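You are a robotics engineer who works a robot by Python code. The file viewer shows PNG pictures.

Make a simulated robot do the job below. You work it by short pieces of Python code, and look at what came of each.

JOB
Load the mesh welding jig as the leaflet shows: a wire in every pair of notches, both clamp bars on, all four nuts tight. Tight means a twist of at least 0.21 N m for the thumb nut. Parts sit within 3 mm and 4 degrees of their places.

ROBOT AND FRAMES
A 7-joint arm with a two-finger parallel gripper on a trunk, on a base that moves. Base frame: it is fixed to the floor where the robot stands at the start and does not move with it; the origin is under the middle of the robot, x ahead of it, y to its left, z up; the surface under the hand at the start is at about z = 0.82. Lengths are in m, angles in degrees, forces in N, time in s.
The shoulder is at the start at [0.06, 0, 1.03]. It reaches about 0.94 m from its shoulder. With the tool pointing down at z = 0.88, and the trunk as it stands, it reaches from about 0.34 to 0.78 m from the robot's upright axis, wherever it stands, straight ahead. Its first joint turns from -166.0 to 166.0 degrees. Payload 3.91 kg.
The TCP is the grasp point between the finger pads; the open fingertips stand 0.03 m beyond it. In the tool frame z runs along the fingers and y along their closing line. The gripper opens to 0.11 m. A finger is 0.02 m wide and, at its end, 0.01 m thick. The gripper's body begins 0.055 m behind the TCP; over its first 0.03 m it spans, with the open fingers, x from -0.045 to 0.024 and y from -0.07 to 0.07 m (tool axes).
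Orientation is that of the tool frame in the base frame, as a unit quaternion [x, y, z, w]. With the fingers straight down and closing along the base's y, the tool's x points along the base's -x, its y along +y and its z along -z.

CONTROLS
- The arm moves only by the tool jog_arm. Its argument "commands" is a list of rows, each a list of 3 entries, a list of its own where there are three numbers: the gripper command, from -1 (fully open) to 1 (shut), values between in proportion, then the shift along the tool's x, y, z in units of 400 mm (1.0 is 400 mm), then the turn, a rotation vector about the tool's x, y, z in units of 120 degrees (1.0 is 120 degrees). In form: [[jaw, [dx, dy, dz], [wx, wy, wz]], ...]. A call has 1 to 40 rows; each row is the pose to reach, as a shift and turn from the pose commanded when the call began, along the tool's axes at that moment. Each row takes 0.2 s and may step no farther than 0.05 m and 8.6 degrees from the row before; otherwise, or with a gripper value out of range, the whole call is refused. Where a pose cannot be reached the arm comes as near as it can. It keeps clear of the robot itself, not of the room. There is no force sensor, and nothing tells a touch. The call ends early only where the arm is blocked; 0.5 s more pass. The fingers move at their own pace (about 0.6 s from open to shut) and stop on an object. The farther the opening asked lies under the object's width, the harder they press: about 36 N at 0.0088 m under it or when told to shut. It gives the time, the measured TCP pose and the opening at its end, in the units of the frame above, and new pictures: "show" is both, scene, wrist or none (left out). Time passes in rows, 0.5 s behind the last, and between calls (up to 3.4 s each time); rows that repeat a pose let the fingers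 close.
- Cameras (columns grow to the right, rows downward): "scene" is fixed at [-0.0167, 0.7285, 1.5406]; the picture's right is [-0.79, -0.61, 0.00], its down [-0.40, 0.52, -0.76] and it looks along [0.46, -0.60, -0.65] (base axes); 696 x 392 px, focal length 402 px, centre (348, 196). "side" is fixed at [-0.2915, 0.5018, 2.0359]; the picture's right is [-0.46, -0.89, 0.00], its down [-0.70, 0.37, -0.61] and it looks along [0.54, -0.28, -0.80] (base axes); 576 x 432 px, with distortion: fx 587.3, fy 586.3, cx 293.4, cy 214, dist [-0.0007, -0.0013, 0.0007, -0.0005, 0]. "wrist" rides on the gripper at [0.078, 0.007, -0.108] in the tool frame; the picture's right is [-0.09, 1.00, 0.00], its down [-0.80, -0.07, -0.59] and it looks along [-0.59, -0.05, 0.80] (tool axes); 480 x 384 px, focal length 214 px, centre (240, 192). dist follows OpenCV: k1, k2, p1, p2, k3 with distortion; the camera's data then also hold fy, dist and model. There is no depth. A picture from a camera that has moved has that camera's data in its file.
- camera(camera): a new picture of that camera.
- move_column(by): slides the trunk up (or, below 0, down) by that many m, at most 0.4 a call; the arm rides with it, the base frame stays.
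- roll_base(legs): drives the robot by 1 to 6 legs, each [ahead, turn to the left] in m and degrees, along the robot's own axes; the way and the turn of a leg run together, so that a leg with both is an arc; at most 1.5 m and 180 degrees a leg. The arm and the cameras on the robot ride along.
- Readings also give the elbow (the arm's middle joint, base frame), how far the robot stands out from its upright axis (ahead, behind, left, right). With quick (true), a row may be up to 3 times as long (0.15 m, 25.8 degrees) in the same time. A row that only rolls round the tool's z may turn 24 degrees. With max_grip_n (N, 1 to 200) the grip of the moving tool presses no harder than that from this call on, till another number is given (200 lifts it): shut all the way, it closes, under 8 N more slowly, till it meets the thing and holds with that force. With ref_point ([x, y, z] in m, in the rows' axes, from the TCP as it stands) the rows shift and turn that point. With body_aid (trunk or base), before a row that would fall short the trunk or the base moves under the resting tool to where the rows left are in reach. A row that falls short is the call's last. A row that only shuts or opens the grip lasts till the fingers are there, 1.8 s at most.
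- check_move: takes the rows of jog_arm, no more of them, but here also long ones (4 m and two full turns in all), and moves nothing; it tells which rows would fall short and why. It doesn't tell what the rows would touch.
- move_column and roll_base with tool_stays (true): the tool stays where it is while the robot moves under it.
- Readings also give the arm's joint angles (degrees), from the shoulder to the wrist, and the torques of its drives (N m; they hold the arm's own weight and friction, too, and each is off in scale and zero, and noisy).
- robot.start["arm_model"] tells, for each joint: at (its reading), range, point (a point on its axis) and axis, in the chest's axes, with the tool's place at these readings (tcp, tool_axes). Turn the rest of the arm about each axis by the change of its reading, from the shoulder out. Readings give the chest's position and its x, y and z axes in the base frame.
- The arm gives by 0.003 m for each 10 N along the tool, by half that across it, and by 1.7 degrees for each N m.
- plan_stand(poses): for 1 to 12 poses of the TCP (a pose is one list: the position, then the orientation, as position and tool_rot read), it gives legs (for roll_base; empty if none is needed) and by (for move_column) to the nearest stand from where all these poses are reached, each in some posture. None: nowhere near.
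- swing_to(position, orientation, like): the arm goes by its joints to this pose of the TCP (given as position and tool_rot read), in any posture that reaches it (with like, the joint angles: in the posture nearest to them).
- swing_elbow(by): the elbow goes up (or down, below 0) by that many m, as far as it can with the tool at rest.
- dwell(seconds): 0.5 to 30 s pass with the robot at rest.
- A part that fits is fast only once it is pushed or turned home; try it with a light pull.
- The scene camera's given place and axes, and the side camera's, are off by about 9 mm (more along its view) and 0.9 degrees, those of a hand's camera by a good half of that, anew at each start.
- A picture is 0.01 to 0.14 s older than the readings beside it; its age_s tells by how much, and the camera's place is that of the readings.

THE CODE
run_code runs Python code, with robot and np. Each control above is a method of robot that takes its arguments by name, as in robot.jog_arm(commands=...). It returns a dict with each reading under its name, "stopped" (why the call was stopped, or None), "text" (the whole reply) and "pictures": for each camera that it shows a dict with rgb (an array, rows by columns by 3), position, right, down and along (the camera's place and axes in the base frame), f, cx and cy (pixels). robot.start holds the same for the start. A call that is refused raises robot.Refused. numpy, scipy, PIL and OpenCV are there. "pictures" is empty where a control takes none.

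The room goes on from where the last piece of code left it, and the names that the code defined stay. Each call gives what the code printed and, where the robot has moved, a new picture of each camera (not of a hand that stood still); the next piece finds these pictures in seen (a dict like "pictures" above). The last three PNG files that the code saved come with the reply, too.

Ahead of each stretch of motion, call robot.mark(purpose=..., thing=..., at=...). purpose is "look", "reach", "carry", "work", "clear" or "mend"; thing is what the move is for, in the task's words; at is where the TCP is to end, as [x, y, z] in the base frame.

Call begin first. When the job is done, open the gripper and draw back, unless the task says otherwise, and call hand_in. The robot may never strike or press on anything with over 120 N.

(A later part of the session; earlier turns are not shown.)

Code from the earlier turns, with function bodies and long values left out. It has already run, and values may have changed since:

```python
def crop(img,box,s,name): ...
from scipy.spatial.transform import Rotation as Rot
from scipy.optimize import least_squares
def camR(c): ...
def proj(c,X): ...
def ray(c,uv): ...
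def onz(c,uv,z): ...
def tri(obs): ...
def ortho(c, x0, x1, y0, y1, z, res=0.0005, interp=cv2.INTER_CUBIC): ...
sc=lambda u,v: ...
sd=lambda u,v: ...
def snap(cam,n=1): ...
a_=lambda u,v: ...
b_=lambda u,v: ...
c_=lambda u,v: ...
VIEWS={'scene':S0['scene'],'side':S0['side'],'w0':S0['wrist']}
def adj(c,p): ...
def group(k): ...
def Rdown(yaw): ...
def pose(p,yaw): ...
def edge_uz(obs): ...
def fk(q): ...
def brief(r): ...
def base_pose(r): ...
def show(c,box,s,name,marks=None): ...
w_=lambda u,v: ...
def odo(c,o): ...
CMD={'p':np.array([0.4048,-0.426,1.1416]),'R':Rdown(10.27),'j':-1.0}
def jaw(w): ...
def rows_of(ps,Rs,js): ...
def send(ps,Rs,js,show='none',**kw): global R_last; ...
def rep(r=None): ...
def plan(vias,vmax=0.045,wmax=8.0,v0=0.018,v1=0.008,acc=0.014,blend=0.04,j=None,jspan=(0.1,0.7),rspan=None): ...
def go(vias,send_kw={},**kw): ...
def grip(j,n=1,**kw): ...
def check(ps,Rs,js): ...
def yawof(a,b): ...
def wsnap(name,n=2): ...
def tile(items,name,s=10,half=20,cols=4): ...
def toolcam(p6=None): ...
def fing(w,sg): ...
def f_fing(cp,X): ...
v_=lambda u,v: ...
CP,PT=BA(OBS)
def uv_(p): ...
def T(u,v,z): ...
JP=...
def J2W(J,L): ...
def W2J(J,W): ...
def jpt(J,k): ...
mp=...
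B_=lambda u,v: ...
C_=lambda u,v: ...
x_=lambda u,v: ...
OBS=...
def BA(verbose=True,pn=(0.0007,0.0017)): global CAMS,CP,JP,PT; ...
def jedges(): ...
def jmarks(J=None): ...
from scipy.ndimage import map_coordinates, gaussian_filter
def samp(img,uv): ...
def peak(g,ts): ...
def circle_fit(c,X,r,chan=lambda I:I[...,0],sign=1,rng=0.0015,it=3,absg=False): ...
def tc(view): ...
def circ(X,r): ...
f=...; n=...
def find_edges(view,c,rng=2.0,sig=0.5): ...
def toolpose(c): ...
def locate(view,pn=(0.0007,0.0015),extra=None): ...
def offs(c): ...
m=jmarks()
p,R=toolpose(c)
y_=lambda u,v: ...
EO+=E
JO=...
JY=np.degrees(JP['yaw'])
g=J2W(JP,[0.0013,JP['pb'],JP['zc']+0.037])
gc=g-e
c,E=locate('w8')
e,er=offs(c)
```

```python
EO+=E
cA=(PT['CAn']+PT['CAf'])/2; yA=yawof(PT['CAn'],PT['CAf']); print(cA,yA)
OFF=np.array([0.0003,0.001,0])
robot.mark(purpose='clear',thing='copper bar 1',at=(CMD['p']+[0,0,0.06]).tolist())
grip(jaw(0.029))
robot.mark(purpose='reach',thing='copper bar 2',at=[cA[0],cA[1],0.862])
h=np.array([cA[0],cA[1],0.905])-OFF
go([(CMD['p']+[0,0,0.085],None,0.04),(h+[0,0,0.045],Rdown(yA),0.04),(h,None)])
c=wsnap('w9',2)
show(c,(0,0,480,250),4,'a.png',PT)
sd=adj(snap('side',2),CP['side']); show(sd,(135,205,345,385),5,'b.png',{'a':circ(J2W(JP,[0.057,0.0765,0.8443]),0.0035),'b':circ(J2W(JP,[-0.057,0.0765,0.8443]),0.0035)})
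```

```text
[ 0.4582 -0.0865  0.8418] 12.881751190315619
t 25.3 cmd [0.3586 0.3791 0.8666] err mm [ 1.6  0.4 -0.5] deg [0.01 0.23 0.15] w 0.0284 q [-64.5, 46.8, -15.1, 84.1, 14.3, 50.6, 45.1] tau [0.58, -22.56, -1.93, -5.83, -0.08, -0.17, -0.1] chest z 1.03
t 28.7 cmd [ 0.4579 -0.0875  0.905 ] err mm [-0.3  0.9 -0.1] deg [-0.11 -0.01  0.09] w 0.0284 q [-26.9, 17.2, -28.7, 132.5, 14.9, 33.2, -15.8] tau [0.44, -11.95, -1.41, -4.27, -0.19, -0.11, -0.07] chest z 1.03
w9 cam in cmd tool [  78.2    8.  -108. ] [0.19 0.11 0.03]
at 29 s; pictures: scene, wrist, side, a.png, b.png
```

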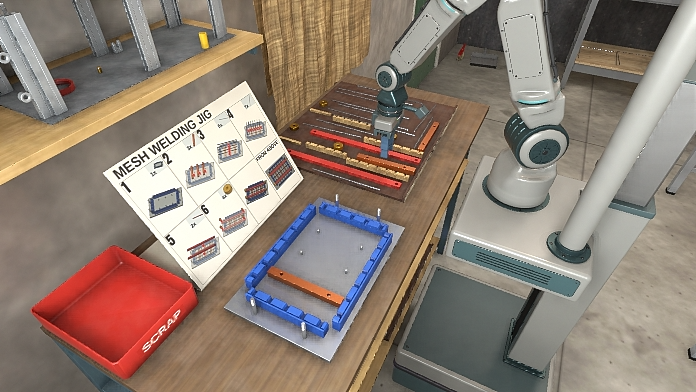

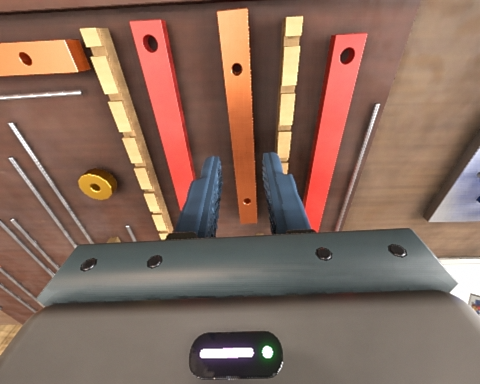

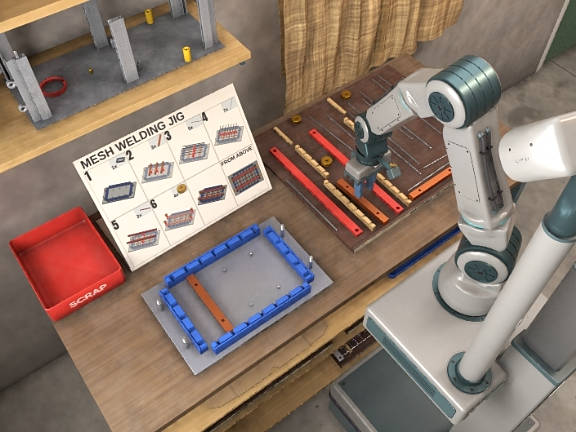

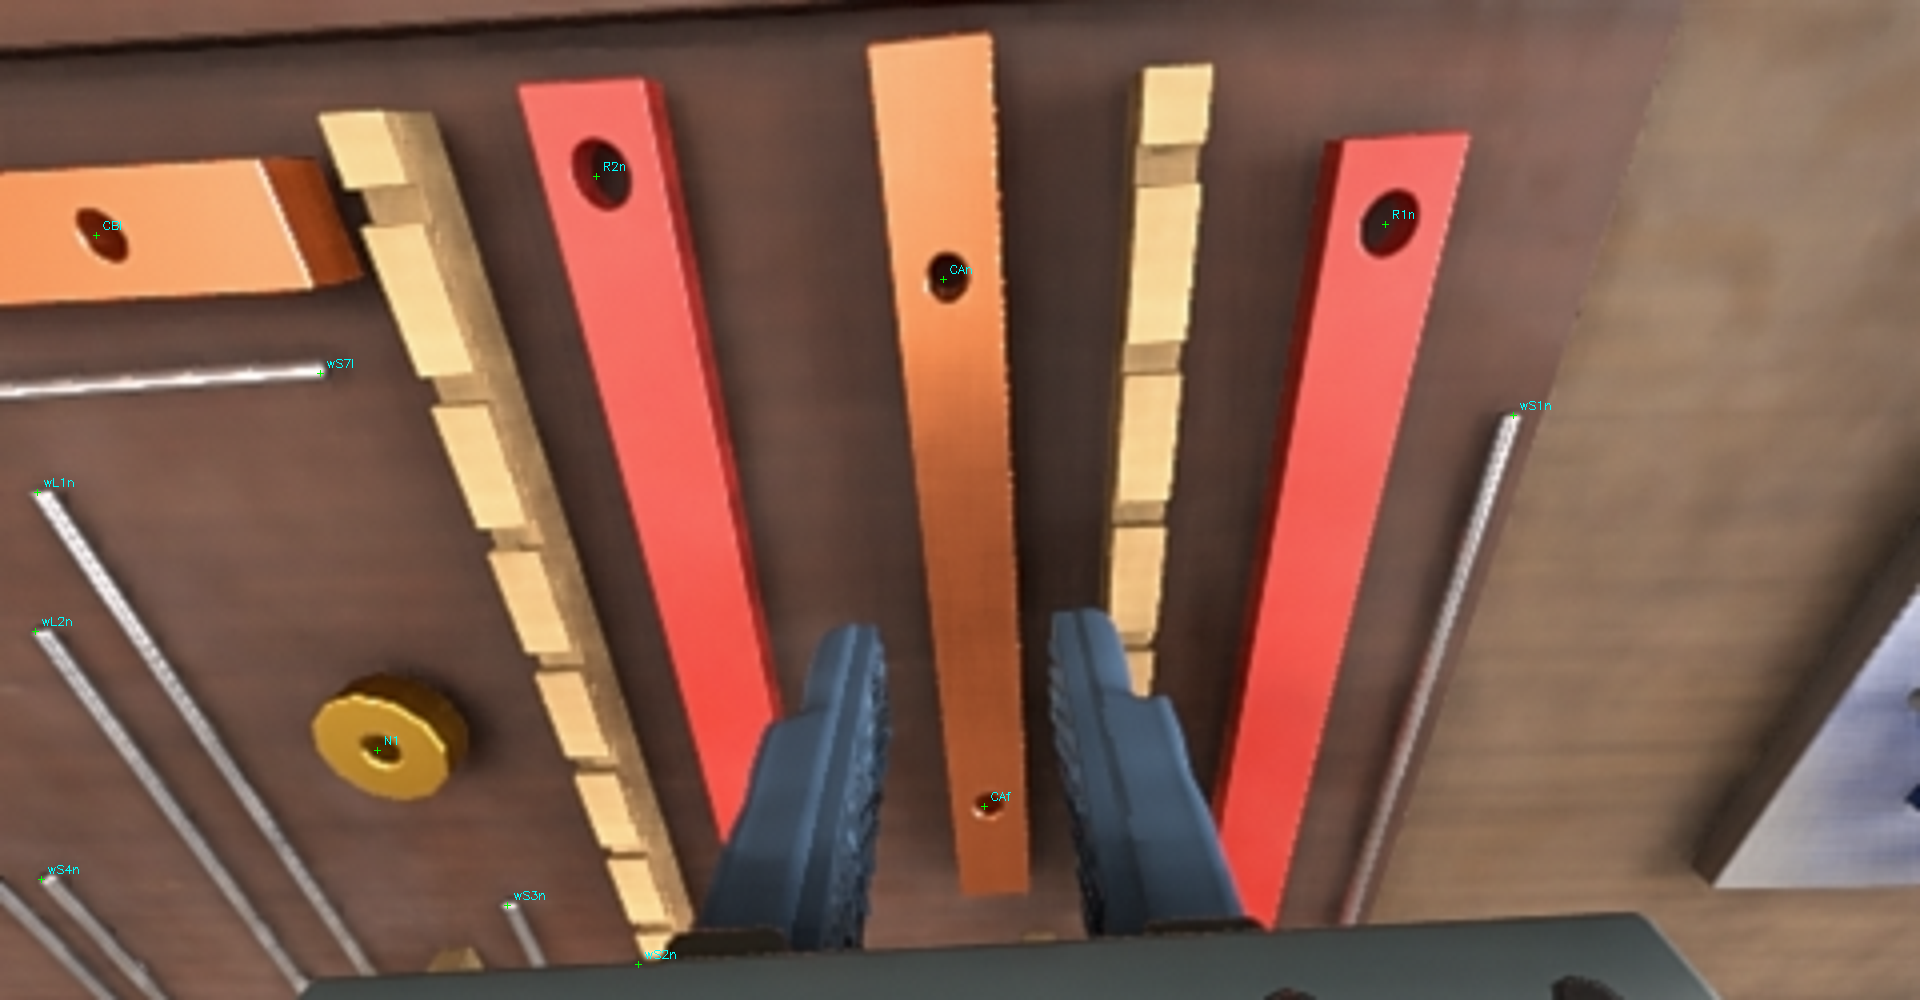

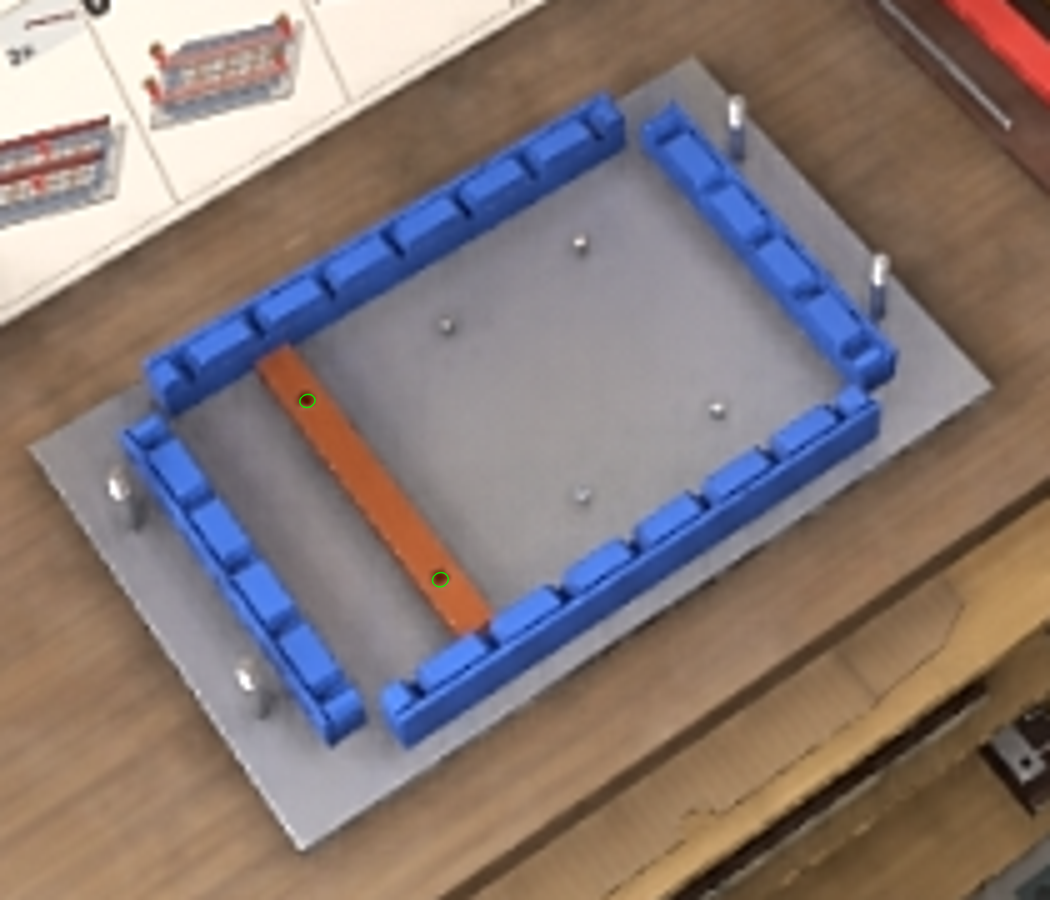

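```python
for k,uv,s in [('CAn',(947,277),.25),('CAf',(988,805),.3),('R2n',(602,174),.25),('R1n',(1390,223),.25),('CBl',(103,236),.3),('N1',(379,750),.3),('wS7l',(324,371),.5),('wL1n',(42,491),.5),('wL2n',(41,630),.5),('wS4n',(47,879),.6),('wS3n',(509,905),.6),('wS1n',(1512,414),.5)]: OBS.append(('w9',k,y_(*uv),s))
BA(); c=CAMS['w9']; e,er=offs(c)
p,R=toolpose(c); tl=lambda X:R.inv().apply(X-p)
cn=onz(c,np.array([y_(868,46),y_(990,33),y_(1028,890),y_(962,894)]),PT['CAn'][2]); print(tl(cn),tl(PT['CAn']),tl(PT['CAf']))
X,rs=tri([(c,y_(1142,69)),(c,y_(1142,69)),(CAMS['w1'],w_(1435,100))]); print('comb corner',X,rs)
for z in (0.846,0.85): print(tl(onz(c,np.array([y_(1142,69),y_(1213,63),y_(1113,528)]),z)))
print(tl(onz(c,np.array([y_(1128,80),y_(1104,528)]),0.827)))
```

```text
rms 0.5277090247162691
scene [-10.2   8.2   5.5  -8.7  16.3  -2.2]
side [  0.1   2.3  -4.  -10.1  -2.2  -8.8]
wrist [ -1.6  -2.    6.9  -0.6   2.5 -10.9]
odo [ 2.1 -0.3 -0.6]
w0 [-0.   0.2 -0.1 -0.1 -0.4  0.1]
w1 [ 0.5  0.2  0.6 -1.   0.5 -1.6]
w2 [ 0.2 -0.1  0.1  0.2  0.  -0. ]
w3 [-0.5 -0.4 -0.5  0.5 -0.6  0.1]
w6 [-0.6  0.1 -0.1 -0.3  0.1  0.1]
w7 [ 0.8  0.5 -0.1 -0.2  0.8  0.7]
w8 [ 0.1 -1.2  0.   1.4  0.2 -0. ]
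w9 [-0.4  0.3 -0.1 -0.1 -0.5  0.1]
{'board': 0.8316, 'cop': 0.8417, 'lfb': 0.8226, 'lft': 1.082, 'nut': 0.8424, 'red': 0.8363, 'shelf': 1.1958, 'table': 0.8171, 'wire': 0.8295}
sd wrist [0.2 0.2 0.3 1.4 1.2 1.2]
x=370.5(0.5) y=304.1(0.5) yaw=169.7(1.3) pa=57.2(0.2) pb=76.6(0.3) zp=839.0(0.7) sa=57.0(0.2) sb=170.9(0.5) zs=877.5(0.7) pitch=38.0(0.1) g=5.5(0.0) bi=136.1(0.3) bo=150.9(0.3) z1=853.2(0.6) ai=93.9(0.3) ao=105.4(0.3) z2=860.0(0.6) ca=121.0(0.4) cb=189.6(0.4) zc=829.5(0.8) yaw 9.720593320641436
true-cmd mm [ 0.3  0.6 -0.7] deg [-0.22  0.06 -0.05] | in jig [ 0.0205 -0.4003  0.9043] yaw-jig 3.11
[[ 0.0875 -0.0083  0.0628]
 [ 0.0876  0.0097  0.0628]
 [-0.0872  0.01    0.0624]
 [-0.0874 -0.0077  0.0625]] [0.057  0.0008 0.0627] [-0.0573  0.001   0.0625]
comb corner [ 0.3714 -0.0741  0.8413] [array([-0.1,  0.1]), array([-0.1,  0.1]), array([ 0.1, -0.1])]
[[0.0816 0.0313 0.0583]
 [0.0815 0.0415 0.0583]
 [0.013  0.0291 0.0582]]
[[0.0815 0.0307 0.0543]
 [0.0814 0.0406 0.0543]
 [0.0145 0.0285 0.0542]]
[[0.081  0.0323 0.0773]
 [0.0056 0.03   0.0772]]
at 29 s; pictures: none, as the robot has not moved
```

```python
def holes_in_hand(view,z0):
    c=tc(view); z=z0
    for i in range(2):
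        n=circle_fit(c,[0.057,0,z] if i==0 else onz(c,un,z),0.0036,rng=0.0022 if i==0 else 0.001); f=circle_fit(c,[-0.057,0,z] if i==0 else onz(c,uf,z),0.0033,rng=0.0022 if i==0 else 0.001)
        un,uf=proj(c,n[0]),proj(c,f[0]); L=np.linalg.norm(n[0]-f[0])
        z=c['position'][2]+(z-c['position'][2])*0.1143/L
    N,F=onz(c,un,z),onz(c,uf,z); print('holes',N,F,'r',round(n[1],4),round(f[1],4),'fit',round(n[2],2),round(f[2],2))
    ok=0.003<n[1]<0.0043 and n[2]<0.2 and abs(z-z0)<0.004
    return N,F,ok
cA=(cn.mean(0)); yA=yawof((cn[0]+cn[1])/2,(cn[2]+cn[3])/2)
g=np.array([cA[0],cA[1],0.8635])-e*[1,1,0]
go([(np.r_[g[:2],0.89],er.inv()*Rdown(yA),0.005),(g,None)])
wsnap('w10',1); N,F,ok=holes_in_hand('w10',0.022)
assert ok
grip(1.0)
def carry_copper(b,name):
    tgt=J2W(JP,[0,b,0.8665]); robot.mark(purpose='carry',thing=name,at=tgt.tolist())
    h=J2W(JP,[(N[0]+F[0])/2,b,0.8845])-OFF
    go([(np.r_[CMD['p'][:2],0.95],None,0.045),(h+[0,0,0.07],Rdown(JY),0.035),(h,None)])
carry_copper(0,'copper bar 2')
wsnap('w11',2); c,E=locate('w11'); e,er=offs(c); N,F,ok=holes_in_hand('w11',0.022)
show(c,(0,0,480,250),4,'a.png',jmarks())
```

```text
t 29.7 cmd [ 0.4576 -0.0869  0.8635] err mm [-0.2  1.2  0.9] deg [-0.34  0.04 -0.05] w 0.0284 q [-22.6, 23.1, -23.9, 133.8, 20.7, 26.4, -21.0] tau [1.12, -12.86, -1.34, -3.84, 0.01, -0.1, -0.13] chest z 1.03
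w10 cam in cmd tool [  78.6    7.9 -108.1] [0.32 0.17 0.22]
holes [0.0565 0.0001 0.0213] [-0.0578  0.0007  0.0213] r 0.0037 0.0033 fit 0.05 0.06
t 30.2 cmd [ 0.4576 -0.0869  0.8635] err mm [-0.2  1.3  0.9] deg [-0.34  0.04 -0.05] w 0.0173 q [-22.6, 23.1, -23.9, 133.8, 20.7, 26.4, -20.9] tau [1.0, -12.62, -1.3, -3.78, -0.05, -0.01, -0.14] chest z 1.03
t 33.7 cmd [0.3696 0.303  0.8845] err mm [1.3 0.5 1.3] deg [-0.02  0.23 -0.01] w 0.0173 q [-63.2, 37.9, -17.8, 98.8, 15.3, 45.9, 38.9] tau [1.08, -22.11, -2.3, -6.61, -0.16, -0.05, -0.12] chest z 1.0299
w11 cam in cmd tool [  76.5    7.  -108.6] [0.13 0.22 0.15]
w11 edges 25 med px 0.18 corr [ 0.3 -0.4 -0.7  2.9  0.4  1.5]
true-cmd mm [ 0.8  0.5 -0.4] deg [-0.11  0.36 -0.2 ] | in jig [-0.0002 -0.0006  0.8841] yaw-jig -0.16
holes [ 0.0566 -0.      0.0213] [-0.0577  0.0002  0.0213] r 0.0038 0.0031 fit 0.08 0.1
at 34 s; pictures: scene, wrist, side, a.png
```

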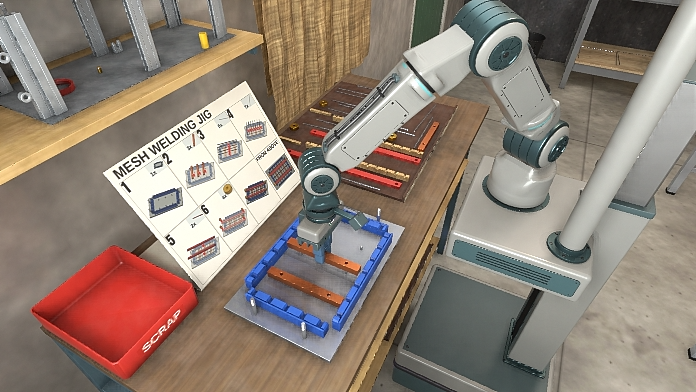

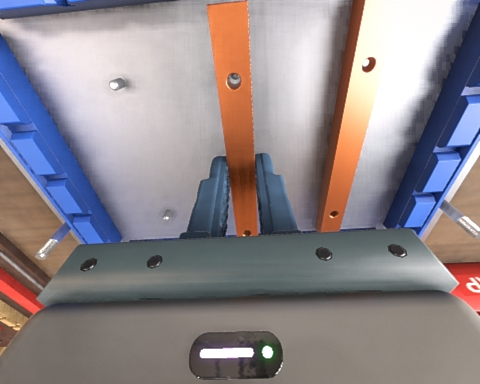

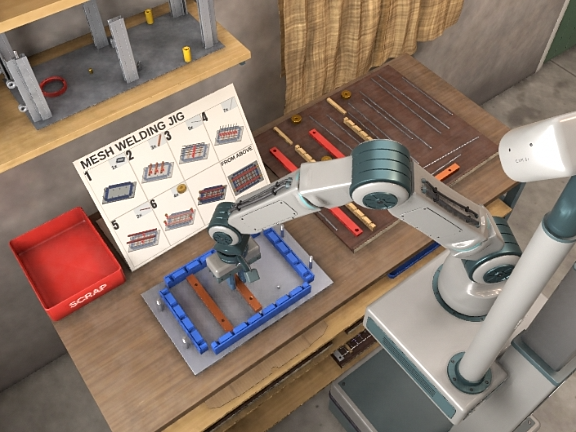

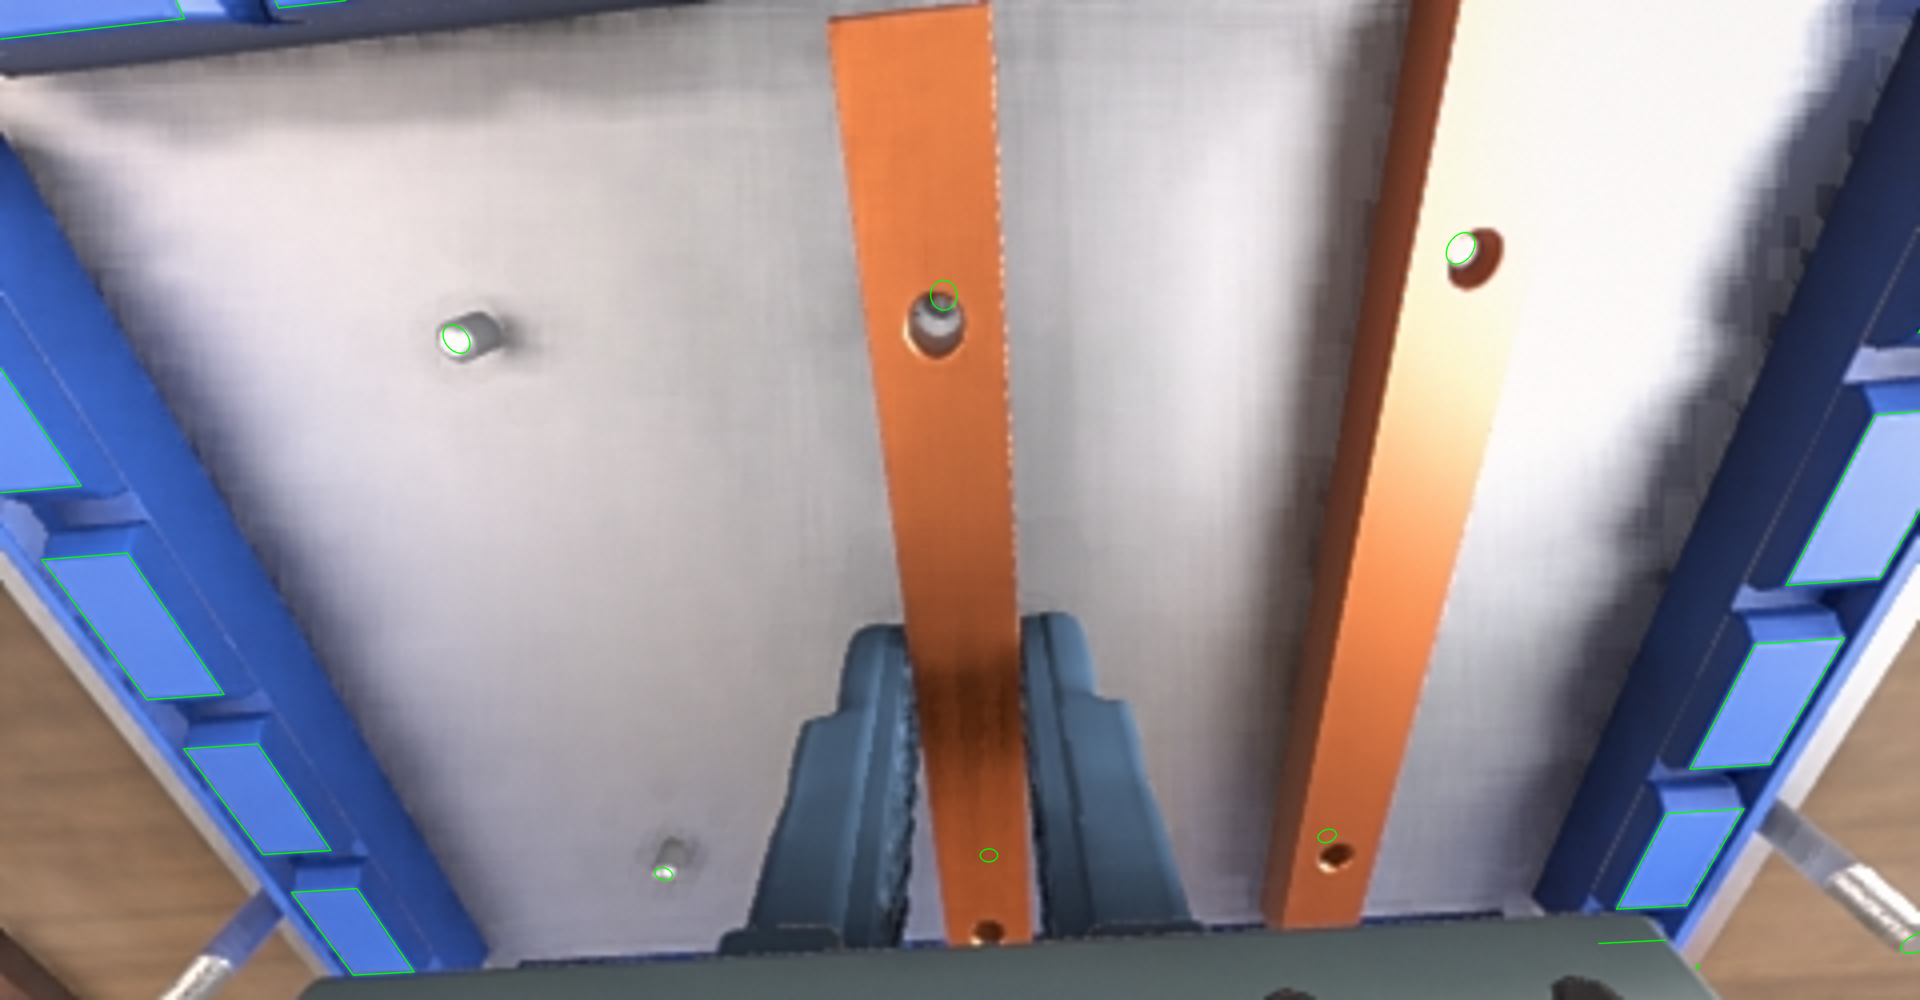

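```python
EO+=E
def aim(c,Cn,Dn,target,dirw):
    """cmd pose that puts tool-frame point Cn at target and tool-frame direction Dn along dirw (level)"""
    p,R=toolpose(c); dy=np.degrees(np.arctan2(dirw[1],dirw[0]))-yawof([0,0],R.apply(Dn)[:2]); dy=(dy+180)%360-180
    Rz=Rot.from_euler('z',dy,degrees=True); pn=np.array(target)-(Rz*R).apply(Cn)
    print('shift mm',((pn-p)*1000).round(1),'turn',round(dy,2))
    return c['cmd'][0]+(pn-p),Rz*c['cmd'][1]
JA=lambda:np.array([np.cos(JP['yaw']),np.sin(JP['yaw']),0]); JB=lambda:np.array([-np.sin(JP['yaw']),np.cos(JP['yaw']),0])
def set_copper(c,N,F,b,view):
    gc,Rg=aim(c,(N+F)/2,F-N,J2W(JP,[0,b,JP['zc']+0.015]),JA())
    zt=JP['zc']+0.015+N[2]; gc[2]=zt-0.0003
    go([(np.r_[gc[:2],CMD['p'][2]-0.005],Rg,0.002),(gc,None)],v0=0.006,v1=0.004,vmax=0.008,wmax=4)
    wsnap(view,1); c,E=locate(view); offs(c); p,R=toolpose(c); print('above seat mm',(p[2]-zt)*1000)
    return p[2]-zt
dz=set_copper(c,N,F,0,'w12')
assert dz<0.002
robot.mark(purpose='clear',thing='copper bar 2',at=(CMD['p']+[0,0,0.06]).tolist())
grip(jaw(0.029))
cB=(PT['CBl']+PT['CBr'])/2; yB=yawof(PT['CBl'],PT['CBr']); print(cB,yB)
robot.mark(purpose='reach',thing='copper bar 3',at=[cB[0],cB[1],0.863])
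h=np.array([cB[0],cB[1],0.905])-OFF
go([(CMD['p']+[0,0,0.085],CMD['R'],0.04),(h+[0,0,0.045],Rdown(yB),0.04),(h,None)])
c=wsnap('w13',2)
show(c,(0,0,480,250),4,'a.png',PT)
```

```text
shift mm [ -0.2   0.5 -18.4] turn 0.03
t 34.5 cmd [0.3693 0.3035 0.8654] err mm [-0.   1.3  1.9] deg [-0.02  0.23 -0.04] w 0.0174 q [-62.8, 39.6, -17.0, 99.0, 15.8, 43.9, 38.6] tau [0.86, -20.38, -1.55, -5.81, 0.16, 0.34, -0.12] chest z 1.03
w12 cam in cmd tool [  76.8    7.  -109.1] [0.2  0.36 0.21]
w12 edges 16 med px 0.2 corr [ 0.9 -0.  -1.   0.8  0.8  0.6]
true-cmd mm [0.5 0.9 0.6] deg [-0.2   0.37 -0.21] | in jig [-0.0006  0.0003  0.866 ] yaw-jig -0.13
above seat mm 0.27096081929045557
t 35.0 cmd [0.3693 0.3035 0.8654] err mm [ 0.7  1.5 -0.3] deg [-0.02  0.23 -0.04] w 0.0287 q [-62.8, 39.8, -17.0, 99.0, 15.8, 43.8, 38.6] tau [0.83, -19.66, -1.89, -5.03, -0.05, -0.13, -0.1] chest z 1.03
[ 0.4277 -0.2934  0.8417] -79.08128818289119
t 39.0 cmd [ 0.4274 -0.2944  0.905 ] err mm [ 0.7 -1.  -2.7] deg [ 0.07  0.09 -0.05] w 0.0287 q [-10.2, 21.1, -49.6, 134.2, 28.6, 35.2, 28.0] tau [0.53, -10.91, -2.65, -4.08, -0.09, -0.1, -0.05] chest z 1.0296
w13 cam in cmd tool [  77.8    6.1 -106.4] [0.09 0.22 0.16]
at 39 s; pictures: scene, wrist, side, a.png
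```

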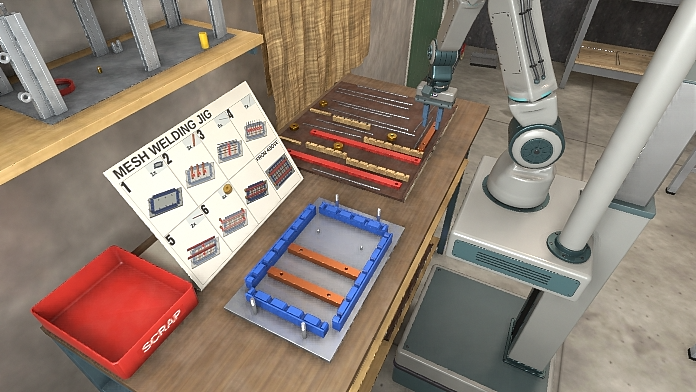

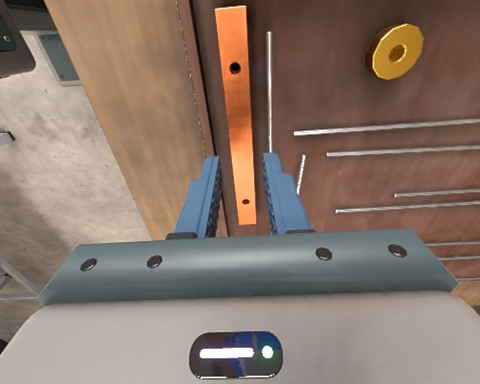

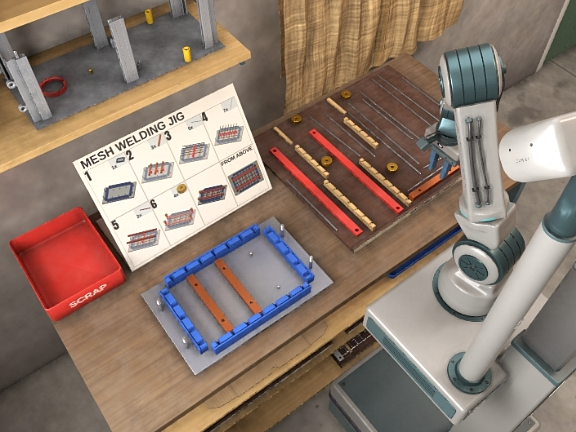

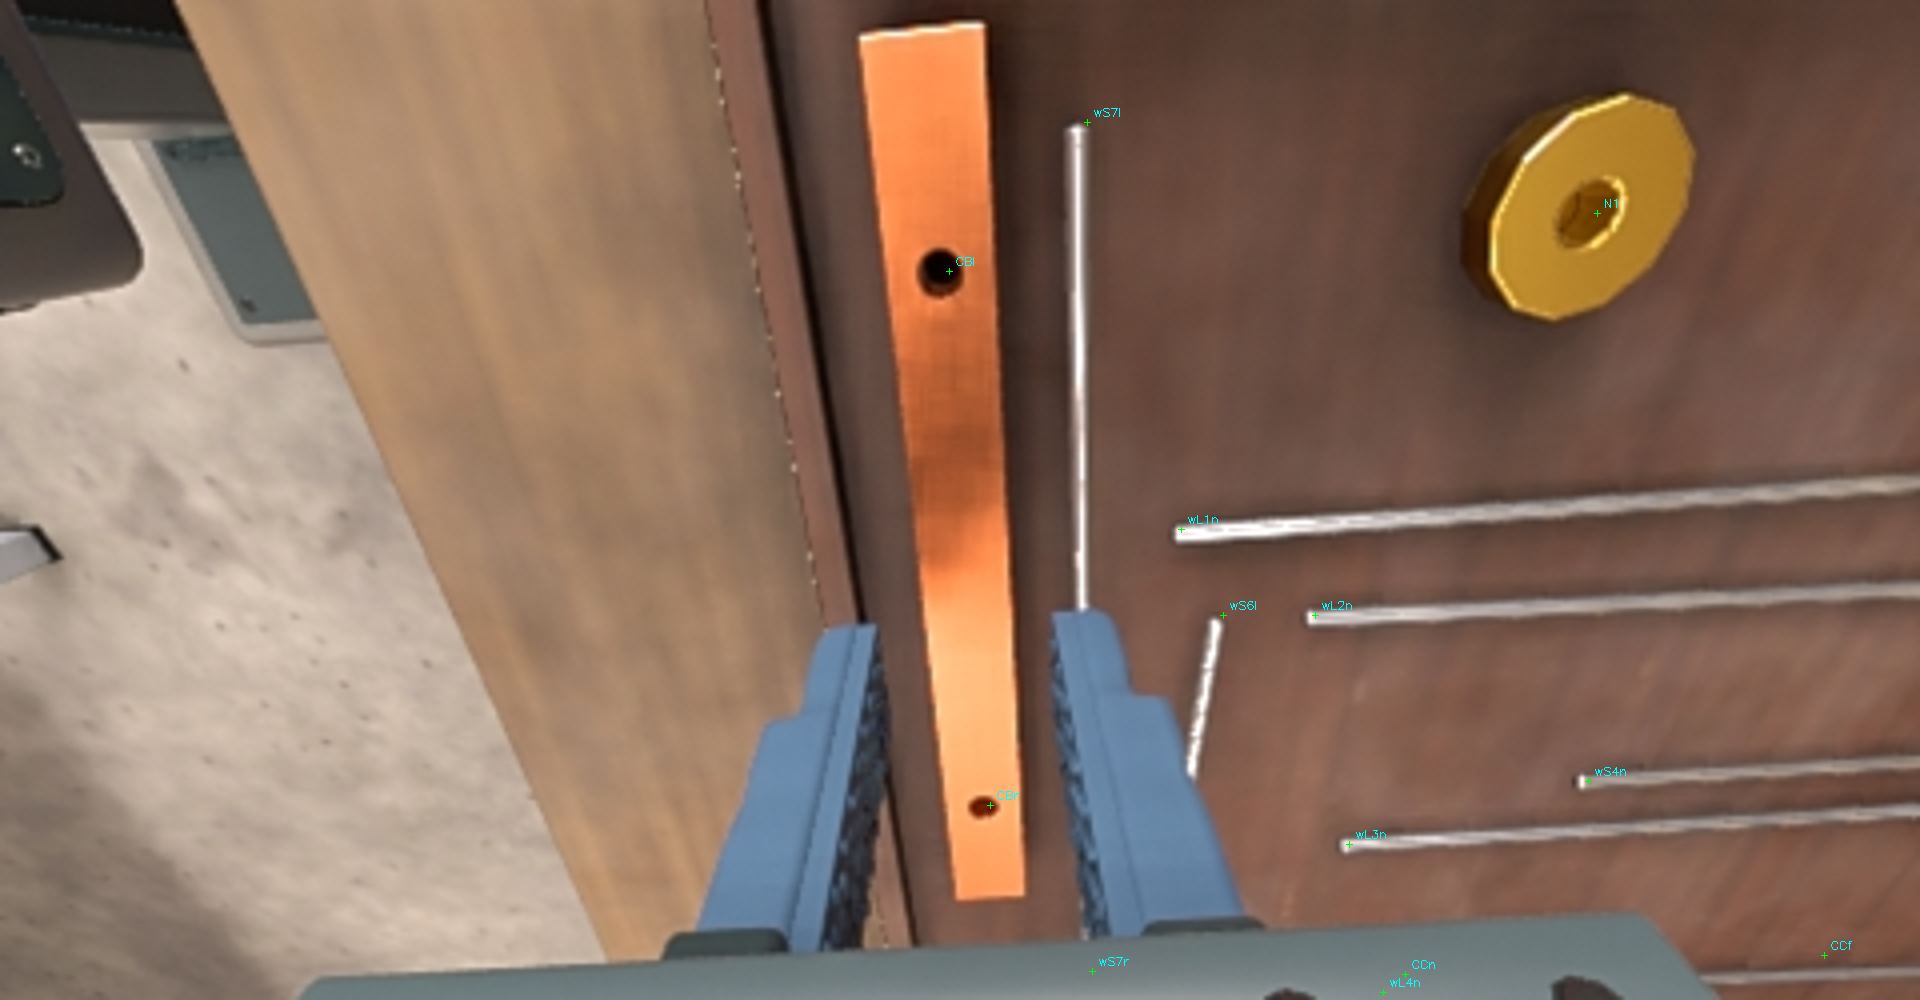

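```python
for k,uv,s in [('CBl',(940,273),.25),('CBr',(983,807),.3),('N1',(1591,212),.3),('wS7l',(1076,125),.5),('wL1n',(1175,535),.5),('wL2n',(1307,618),.5),('wS4n',(1578,782),.5),('wL3n',(1341,846),.5),('wS6l',(1217,619),.5)]: OBS.append(('w13',k,y_(*uv),s))
BA(); c=CAMS['w13']; e,er=offs(c)
p,R=toolpose(c); tl=lambda X:R.inv().apply(X-p)
cn=onz(c,np.array([y_(860,36),y_(984,21),y_(1024,895),y_(957,899)]),PT['CBl'][2]); print(tl(cn),tl(PT['CBl']),tl(PT['CBr']))
print('lip',tl(onz(c,np.array([y_(755,0),y_(855,600)]),0.8316)),'wire',tl(onz(c,y_(1082,600),0.8295)))
nut=onz(c,np.array([y_(1622,95),y_(1677,107),y_(1695,158),y_(1688,205),y_(1655,265),y_(1552,320),y_(1513,310),y_(1491,273),y_(1495,220),y_(1524,158),y_(1570,117)]),PT['N1'][2])
print(np.linalg.norm(nut-PT['N1'],axis=1),[round(yawof(PT['N1'],n)) for n in nut])
```

```text
rms 0.5307606125961786
scene [-10.5   7.9   5.4  -8.8  16.6  -1.7]
side [  0.    1.9  -4.1 -10.3  -2.2  -8.2]
wrist [ -1.6  -2.    6.8  -0.    2.7 -10.4]
odo [ 2.1 -0.3 -0.6]
w0 [-0.   0.3 -0.2 -0.2 -0.5  0.1]
w1 [ 0.4  0.2  0.6 -0.9  0.4 -1.5]
w11 [ 0.2 -0.3 -0.6  1.7  0.2  1.3]
w13 [ 1.2 -0.3  0.1 -0.2  1.4 -0.1]
w2 [ 0.1 -0.3 -0.   0.3  0.  -0. ]
w3 [-0.6 -0.7 -0.6  0.6 -0.5 -0.1]
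w6 [-0.6  0.1  0.  -1.1 -0.3  0. ]
w7 [ 0.6  0.7 -0.  -0.3  0.8  0.5]
w8 [-0.1 -1.   0.1  1.4  0.3 -0.2]
w9 [-0.4  0.4 -0.2 -0.1 -0.9 -0. ]
{'board': 0.8318, 'cop': 0.8418, 'lfb': 0.8228, 'lft': 1.0823, 'nut': 0.8432, 'red': 0.8365, 'shelf': 1.1961, 'table': 0.8172, 'wire': 0.8296}
sd wrist [0.2 0.2 0.3 1.3 1.1 1.1]
x=370.6(0.5) y=304.1(0.4) yaw=169.2(1.2) pa=57.2(0.2) pb=76.5(0.3) zp=839.2(0.7) sa=57.0(0.2) sb=170.9(0.5) zs=877.7(0.7) pitch=38.0(0.1) g=5.5(0.0) bi=136.0(0.3) bo=150.9(0.3) z1=853.4(0.6) ai=94.2(0.2) ao=105.4(0.3) z2=860.0(0.6) ca=121.0(0.4) cb=189.6(0.4) zc=829.6(0.7) yaw 9.69528983107827
true-cmd mm [ 0.6 -0.3 -3. ] deg [ 0.2   0.07 -0.1 ] | in jig [-0.0443 -0.5998  0.902 ] yaw-jig -88.88
[[ 0.0886 -0.0091  0.0605]
 [ 0.0889  0.0089  0.0605]
 [-0.0863  0.0088  0.0599]
 [-0.0865 -0.009   0.0599]] [ 0.058  -0.0003  0.0604] [-0.0558 -0.0002  0.06  ]
lip [[ 0.0947 -0.0251  0.0708]
 [-0.0038 -0.0248  0.0704]] wire [-0.0086  0.0249  0.0725]
[0.0146 0.015  0.0147 0.0149 0.0154 0.0153 0.0154 0.0151 0.0147 0.0149 0.0145] [103, 68, 35, 10, -22, -83, -110, -140, -170, 158, 131]
at 39 s; pictures: none, as the robot has not moved
```

```python
cB=cn.mean(0); yB=yawof((cn[0]+cn[1])/2,(cn[2]+cn[3])/2)
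g=np.array([cB[0],cB[1],0.8655])-e*[1,1,0]
go([(np.r_[g[:2],0.89],er.inv()*Rdown(yB),0.005),(g,None)])
wsnap('w14',1); N,F,ok=holes_in_hand('w14',0.023)
assert ok and 0.0205<N[2]<0.0255
grip(1.0)
JY=np.degrees(JP['yaw'])
def carry_copper(b,name):
    tgt=J2W(JP,[0,b,0.8665]); robot.mark(purpose='carry',thing=name,at=tgt.tolist())
    h=J2W(JP,[(N[0]+F[0])/2,b,0.863+N[2]])-OFF
    go([(np.r_[CMD['p'][:2],0.955],CMD['R'],0.045),(h+[0,0,0.07],Rdown(JY),0.03),(h,None)])
carry_copper(-JP['pb'],'copper bar 3')
wsnap('w15',2); c,E=locate('w15'); e,er=offs(c); N,F,ok=holes_in_hand('w15',N[2])
show(c,(0,0,480,250),4,'a.png',jmarks())
```

```text
t 40.1 cmd [ 0.4271 -0.2931  0.8655] err mm [ 0.2 -0.2 -0.4] deg [ 0.2   0.07 -0.04] w 0.0287 q [-3.7, 25.9, -42.1, 135.5, 36.6, 29.7, 21.2] tau [0.52, -12.13, -2.68, -3.32, -0.06, -0.12, -0.06] chest z 1.0296
w14 cam in cmd tool [  77.9    6.7 -108.8] [-0.04  0.37  0.18]
holes [ 0.0559 -0.0009  0.0226] [-0.0584 -0.0007  0.0226] r 0.0037 0.0034 fit 0.06 0.11
t 40.6 cmd [ 0.4271 -0.2931  0.8655] err mm [ 0.1 -0.3 -0.3] deg [ 0.37 -0.08 -0.04] w 0.0175 q [-3.7, 25.9, -42.1, 135.6, 36.6, 29.6, 21.2] tau [1.16, -12.05, -2.16, -3.68, 0.04, 0.03, -0.17] chest z 1.0296
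t 44.5 cmd [0.382  0.2274 0.8856] err mm [ 0.5  2.  -0.1] deg [-0.13  0.22 -0.18] w 0.0175 q [-61.2, 31.9, -20.9, 110.8, 17.0, 40.5, 30.8] tau [0.75, -19.33, -2.1, -6.22, -0.14, -0.06, -0.06] chest z 1.0297
w15 cam in cmd tool [  77.3    9.9 -108.3] [0.29 0.29 0.16]
w15 edges 20 med px 0.1 corr [-0.4  0.1 -0.6  0.7  0.1  1.3]
true-cmd mm [ 0.   2.2 -0.4] deg [-0.29  0.28 -0.22] | in jig [-0.0013 -0.0753  0.8852] yaw-jig -0.22
holes [0.056  0.0003 0.0226] [-0.0583  0.0001  0.0226] r 0.0038 0.0033 fit 0.07 0.11
at 45 s; pictures: scene, wrist, side, a.png
```

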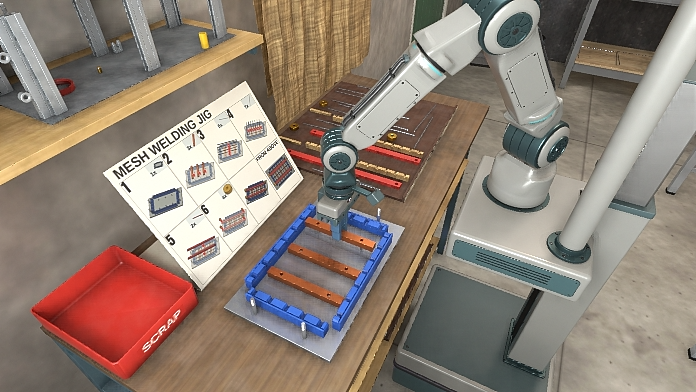

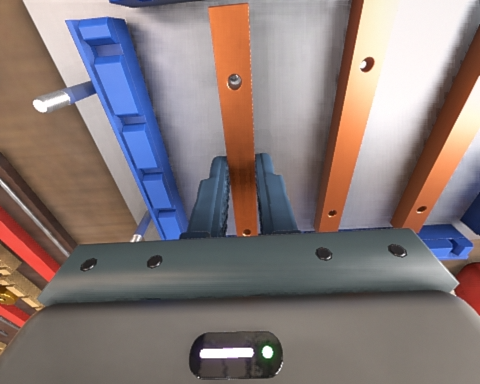

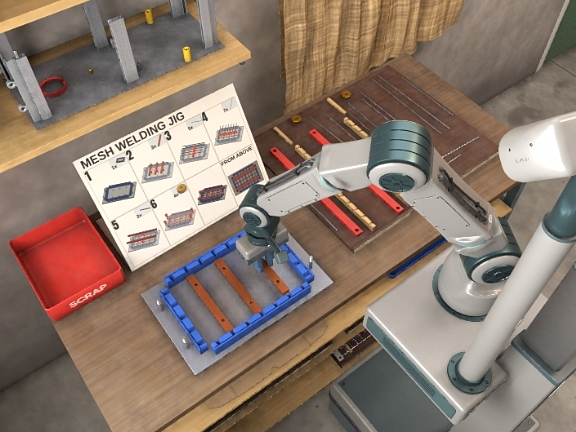

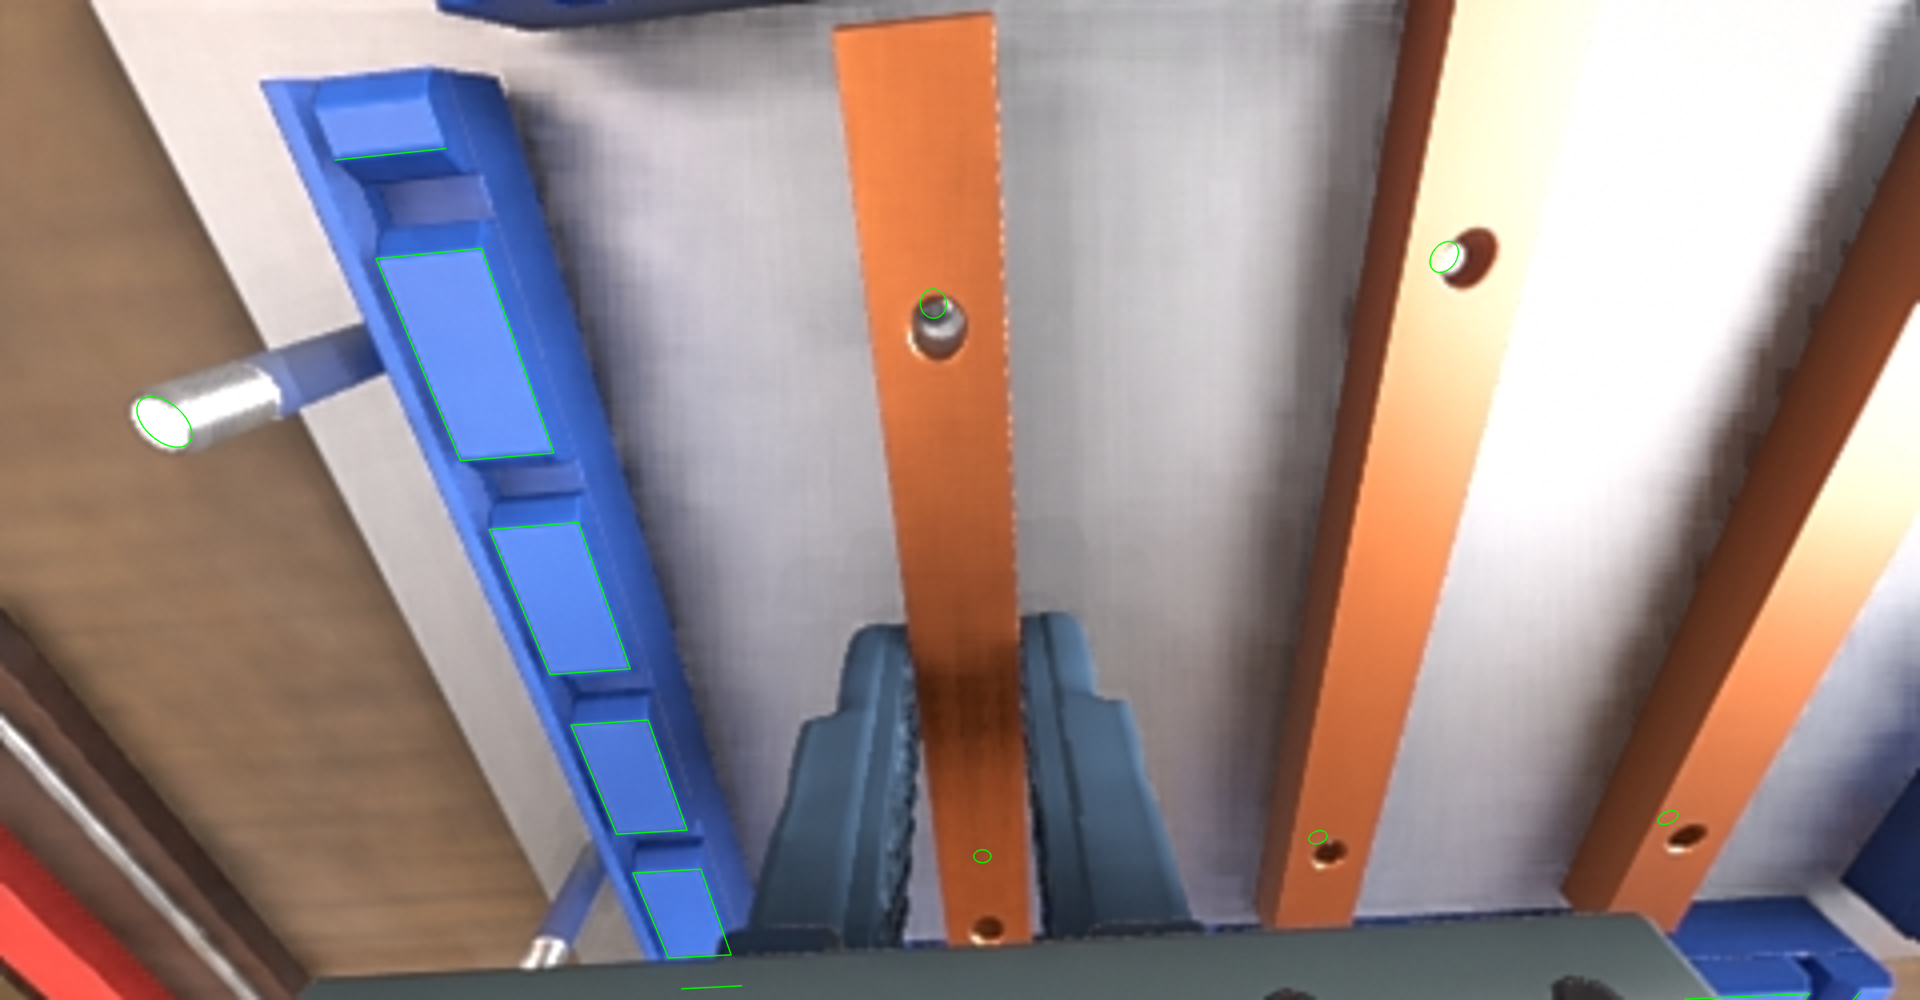

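```python
EO+=E; JO.append(('w15',mp['s2'],y_(163,423),.4))
dz=set_copper(c,N,F,-JP['pb'],'w16')
BA()
for k in ['S1','S2','S3','S4','S5','L2','L3','L4','L5']: print(k,PT['w'+k+'n'],PT['w'+k+'f'],np.linalg.norm(PT['w'+k+'n']-PT['w'+k+'f']).round(4))
for k in ['S6','S7']: print(k,PT['w'+k+'l'],PT['w'+k+'r'],np.linalg.norm(PT['w'+k+'l']-PT['w'+k+'r']).round(4))
# outer wall of the short rail
c=CAMS['w15']
for z in (0.853,0.856): print(z,W2J(JP,onz(c,np.array([y_(261,80),y_(281,82),y_(660,960),y_(420,385)]),z)))
print('notch floor',[ (z,W2J(JP,onz(c,np.array([y_(383,183),y_(481,174),y_(397,225),y_(493,217)]),z)).round(4).tolist()) for z in (0.844,0.846)])
show(c,(55,5,165,135),10,'a.png')
```

```text
shift mm [  0.6  -1.2 -18. ] turn 0.31
t 45.5 cmd [0.3825 0.2262 0.8669] err mm [0.9 2.1 1.6] deg [-0.02  0.23 -0.13] w 0.0176 q [-60.0, 33.6, -19.7, 111.3, 17.9, 38.2, 29.4] tau [1.35, -17.76, -2.7, -5.01, -0.38, -0.08, -0.17] chest z 1.0298
w16 cam in cmd tool [  75.9    8.2 -110. ] [0.08 0.28 0.11]
w16 edges 16 med px 0.16 corr [ 0.5 -0.3 -1.   4.3 -0.1  4. ]
true-cmd mm [0.7 2.  1.2] deg [-0.01  0.51 -0.29] | in jig [-0.0003 -0.0769  0.8681] yaw-jig 0.01
above seat mm 0.8703382761121592
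rms 0.5307447519654048
scene [-10.8   8.1   5.4  -8.8  16.8  -1.8]
side [ -0.3   1.9  -4.2 -10.3  -2.   -8.3]
wrist [ -1.6  -1.9   6.8   0.5   2.8 -10.1]
odo [ 2.2 -0.4 -0.6]
w0 [-0.   0.3 -0.2 -0.3 -0.6 -0. ]
w1 [ 0.4  0.2  0.7 -1.1  0.4 -1.6]
w11 [ 0.3 -0.4 -0.5  1.3  0.3  1.1]
w13 [ 1.2 -0.4  0.2 -0.1  1.3 -0.2]
w15 [-0.3  0.1 -0.5  0.8  0.   1.6]
w2 [ 0.1 -0.4 -0.   0.3  0.1 -0. ]
w3 [-0.5 -0.8 -0.6  0.6 -0.5 -0.1]
w6 [-0.5  0.1  0.1 -1.4 -0.4 -0.2]
w7 [ 0.7  0.8  0.  -0.3  0.8  0.2]
w8 [ 0.  -1.   0.2  1.2  0.3 -0.5]
w9 [-0.3  0.4 -0.2 -0.2 -0.9 -0. ]
{'board': 0.8317, 'cop': 0.8418, 'lfb': 0.8227, 'lft': 1.0821, 'nut': 0.8431, 'red': 0.8365, 'shelf': 1.1959, 'table': 0.8172, 'wire': 0.8295}
sd wrist [0.2 0.2 0.3 1.2 1.  1.1]
x=370.7(0.4) y=304.2(0.4) yaw=169.2(1.2) pa=57.2(0.2) pb=76.5(0.3) zp=839.1(0.7) sa=57.0(0.2) sb=170.9(0.5) zs=877.7(0.7) pitch=38.0(0.1) g=5.5(0.0) bi=136.0(0.3) bo=150.9(0.3) z1=853.3(0.6) ai=94.1(0.2) ao=105.4(0.3) z2=859.9(0.6) ca=121.0(0.4) cb=189.6(0.4) zc=829.5(0.7) yaw 9.69556027365427
S1 [0.4109 0.0139 0.8295] [0.6165 0.0549 0.8295] 0.2097
S2 [ 0.602  -0.1676  0.8295] [ 0.8038 -0.1162  0.8295] 0.2082
S3 [ 0.5815 -0.2039  0.8295] [ 0.7853 -0.1634  0.8295] 0.2078
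S4 [ 0.5904 -0.3338  0.8295] [ 0.794  -0.2927  0.8295] 0.2077
S5 [ 0.6206 -0.4948  0.8295] [ 0.8248 -0.4554  0.8295] 0.208
L2 [ 0.5051 -0.2968  0.8295] [ 0.8027 -0.2466  0.8295] 0.3018
L3 [ 0.538  -0.3614  0.8295] [ 0.829  -0.3036  0.8295] 0.2967
L4 [ 0.5718 -0.4194  0.8295] [ 0.8624 -0.3664  0.8295] 0.2954
L5 [ 0.5785 -0.4534  0.8295] [ 0.8685 -0.3923  0.8295] 0.2964
S6 [ 0.4849 -0.2993  0.8295] [ 0.5119 -0.5077  0.8295] 0.2102
S7 [ 0.4368 -0.2155  0.8295] [ 0.4797 -0.4204  0.8295] 0.2094
0.853 [[-0.09   -0.156   0.853 ]
 [-0.0896 -0.1536  0.853 ]
 [ 0.0713 -0.1532  0.853 ]
 [-0.0545 -0.1523  0.853 ]]
0.856 [[-0.0897 -0.1541  0.856 ]
 [-0.0894 -0.1518  0.856 ]
 [ 0.068  -0.1514  0.856 ]
 [-0.055  -0.1505  0.856 ]]
notch floor [(0.844, [[-0.0788, -0.1511, 0.844], [-0.0787, -0.137, 0.844], [-0.0739, -0.1515, 0.844], [-0.0737, -0.1374, 0.844]]), (0.846, [[-0.0788, -0.1499, 0.846], [-0.0787, -0.1361, 0.846], [-0.0739, -0.1503, 0.846], [-0.0737, -0.1365, 0.846]])]
at 46 s; pictures: scene, wrist, side, a.png
```

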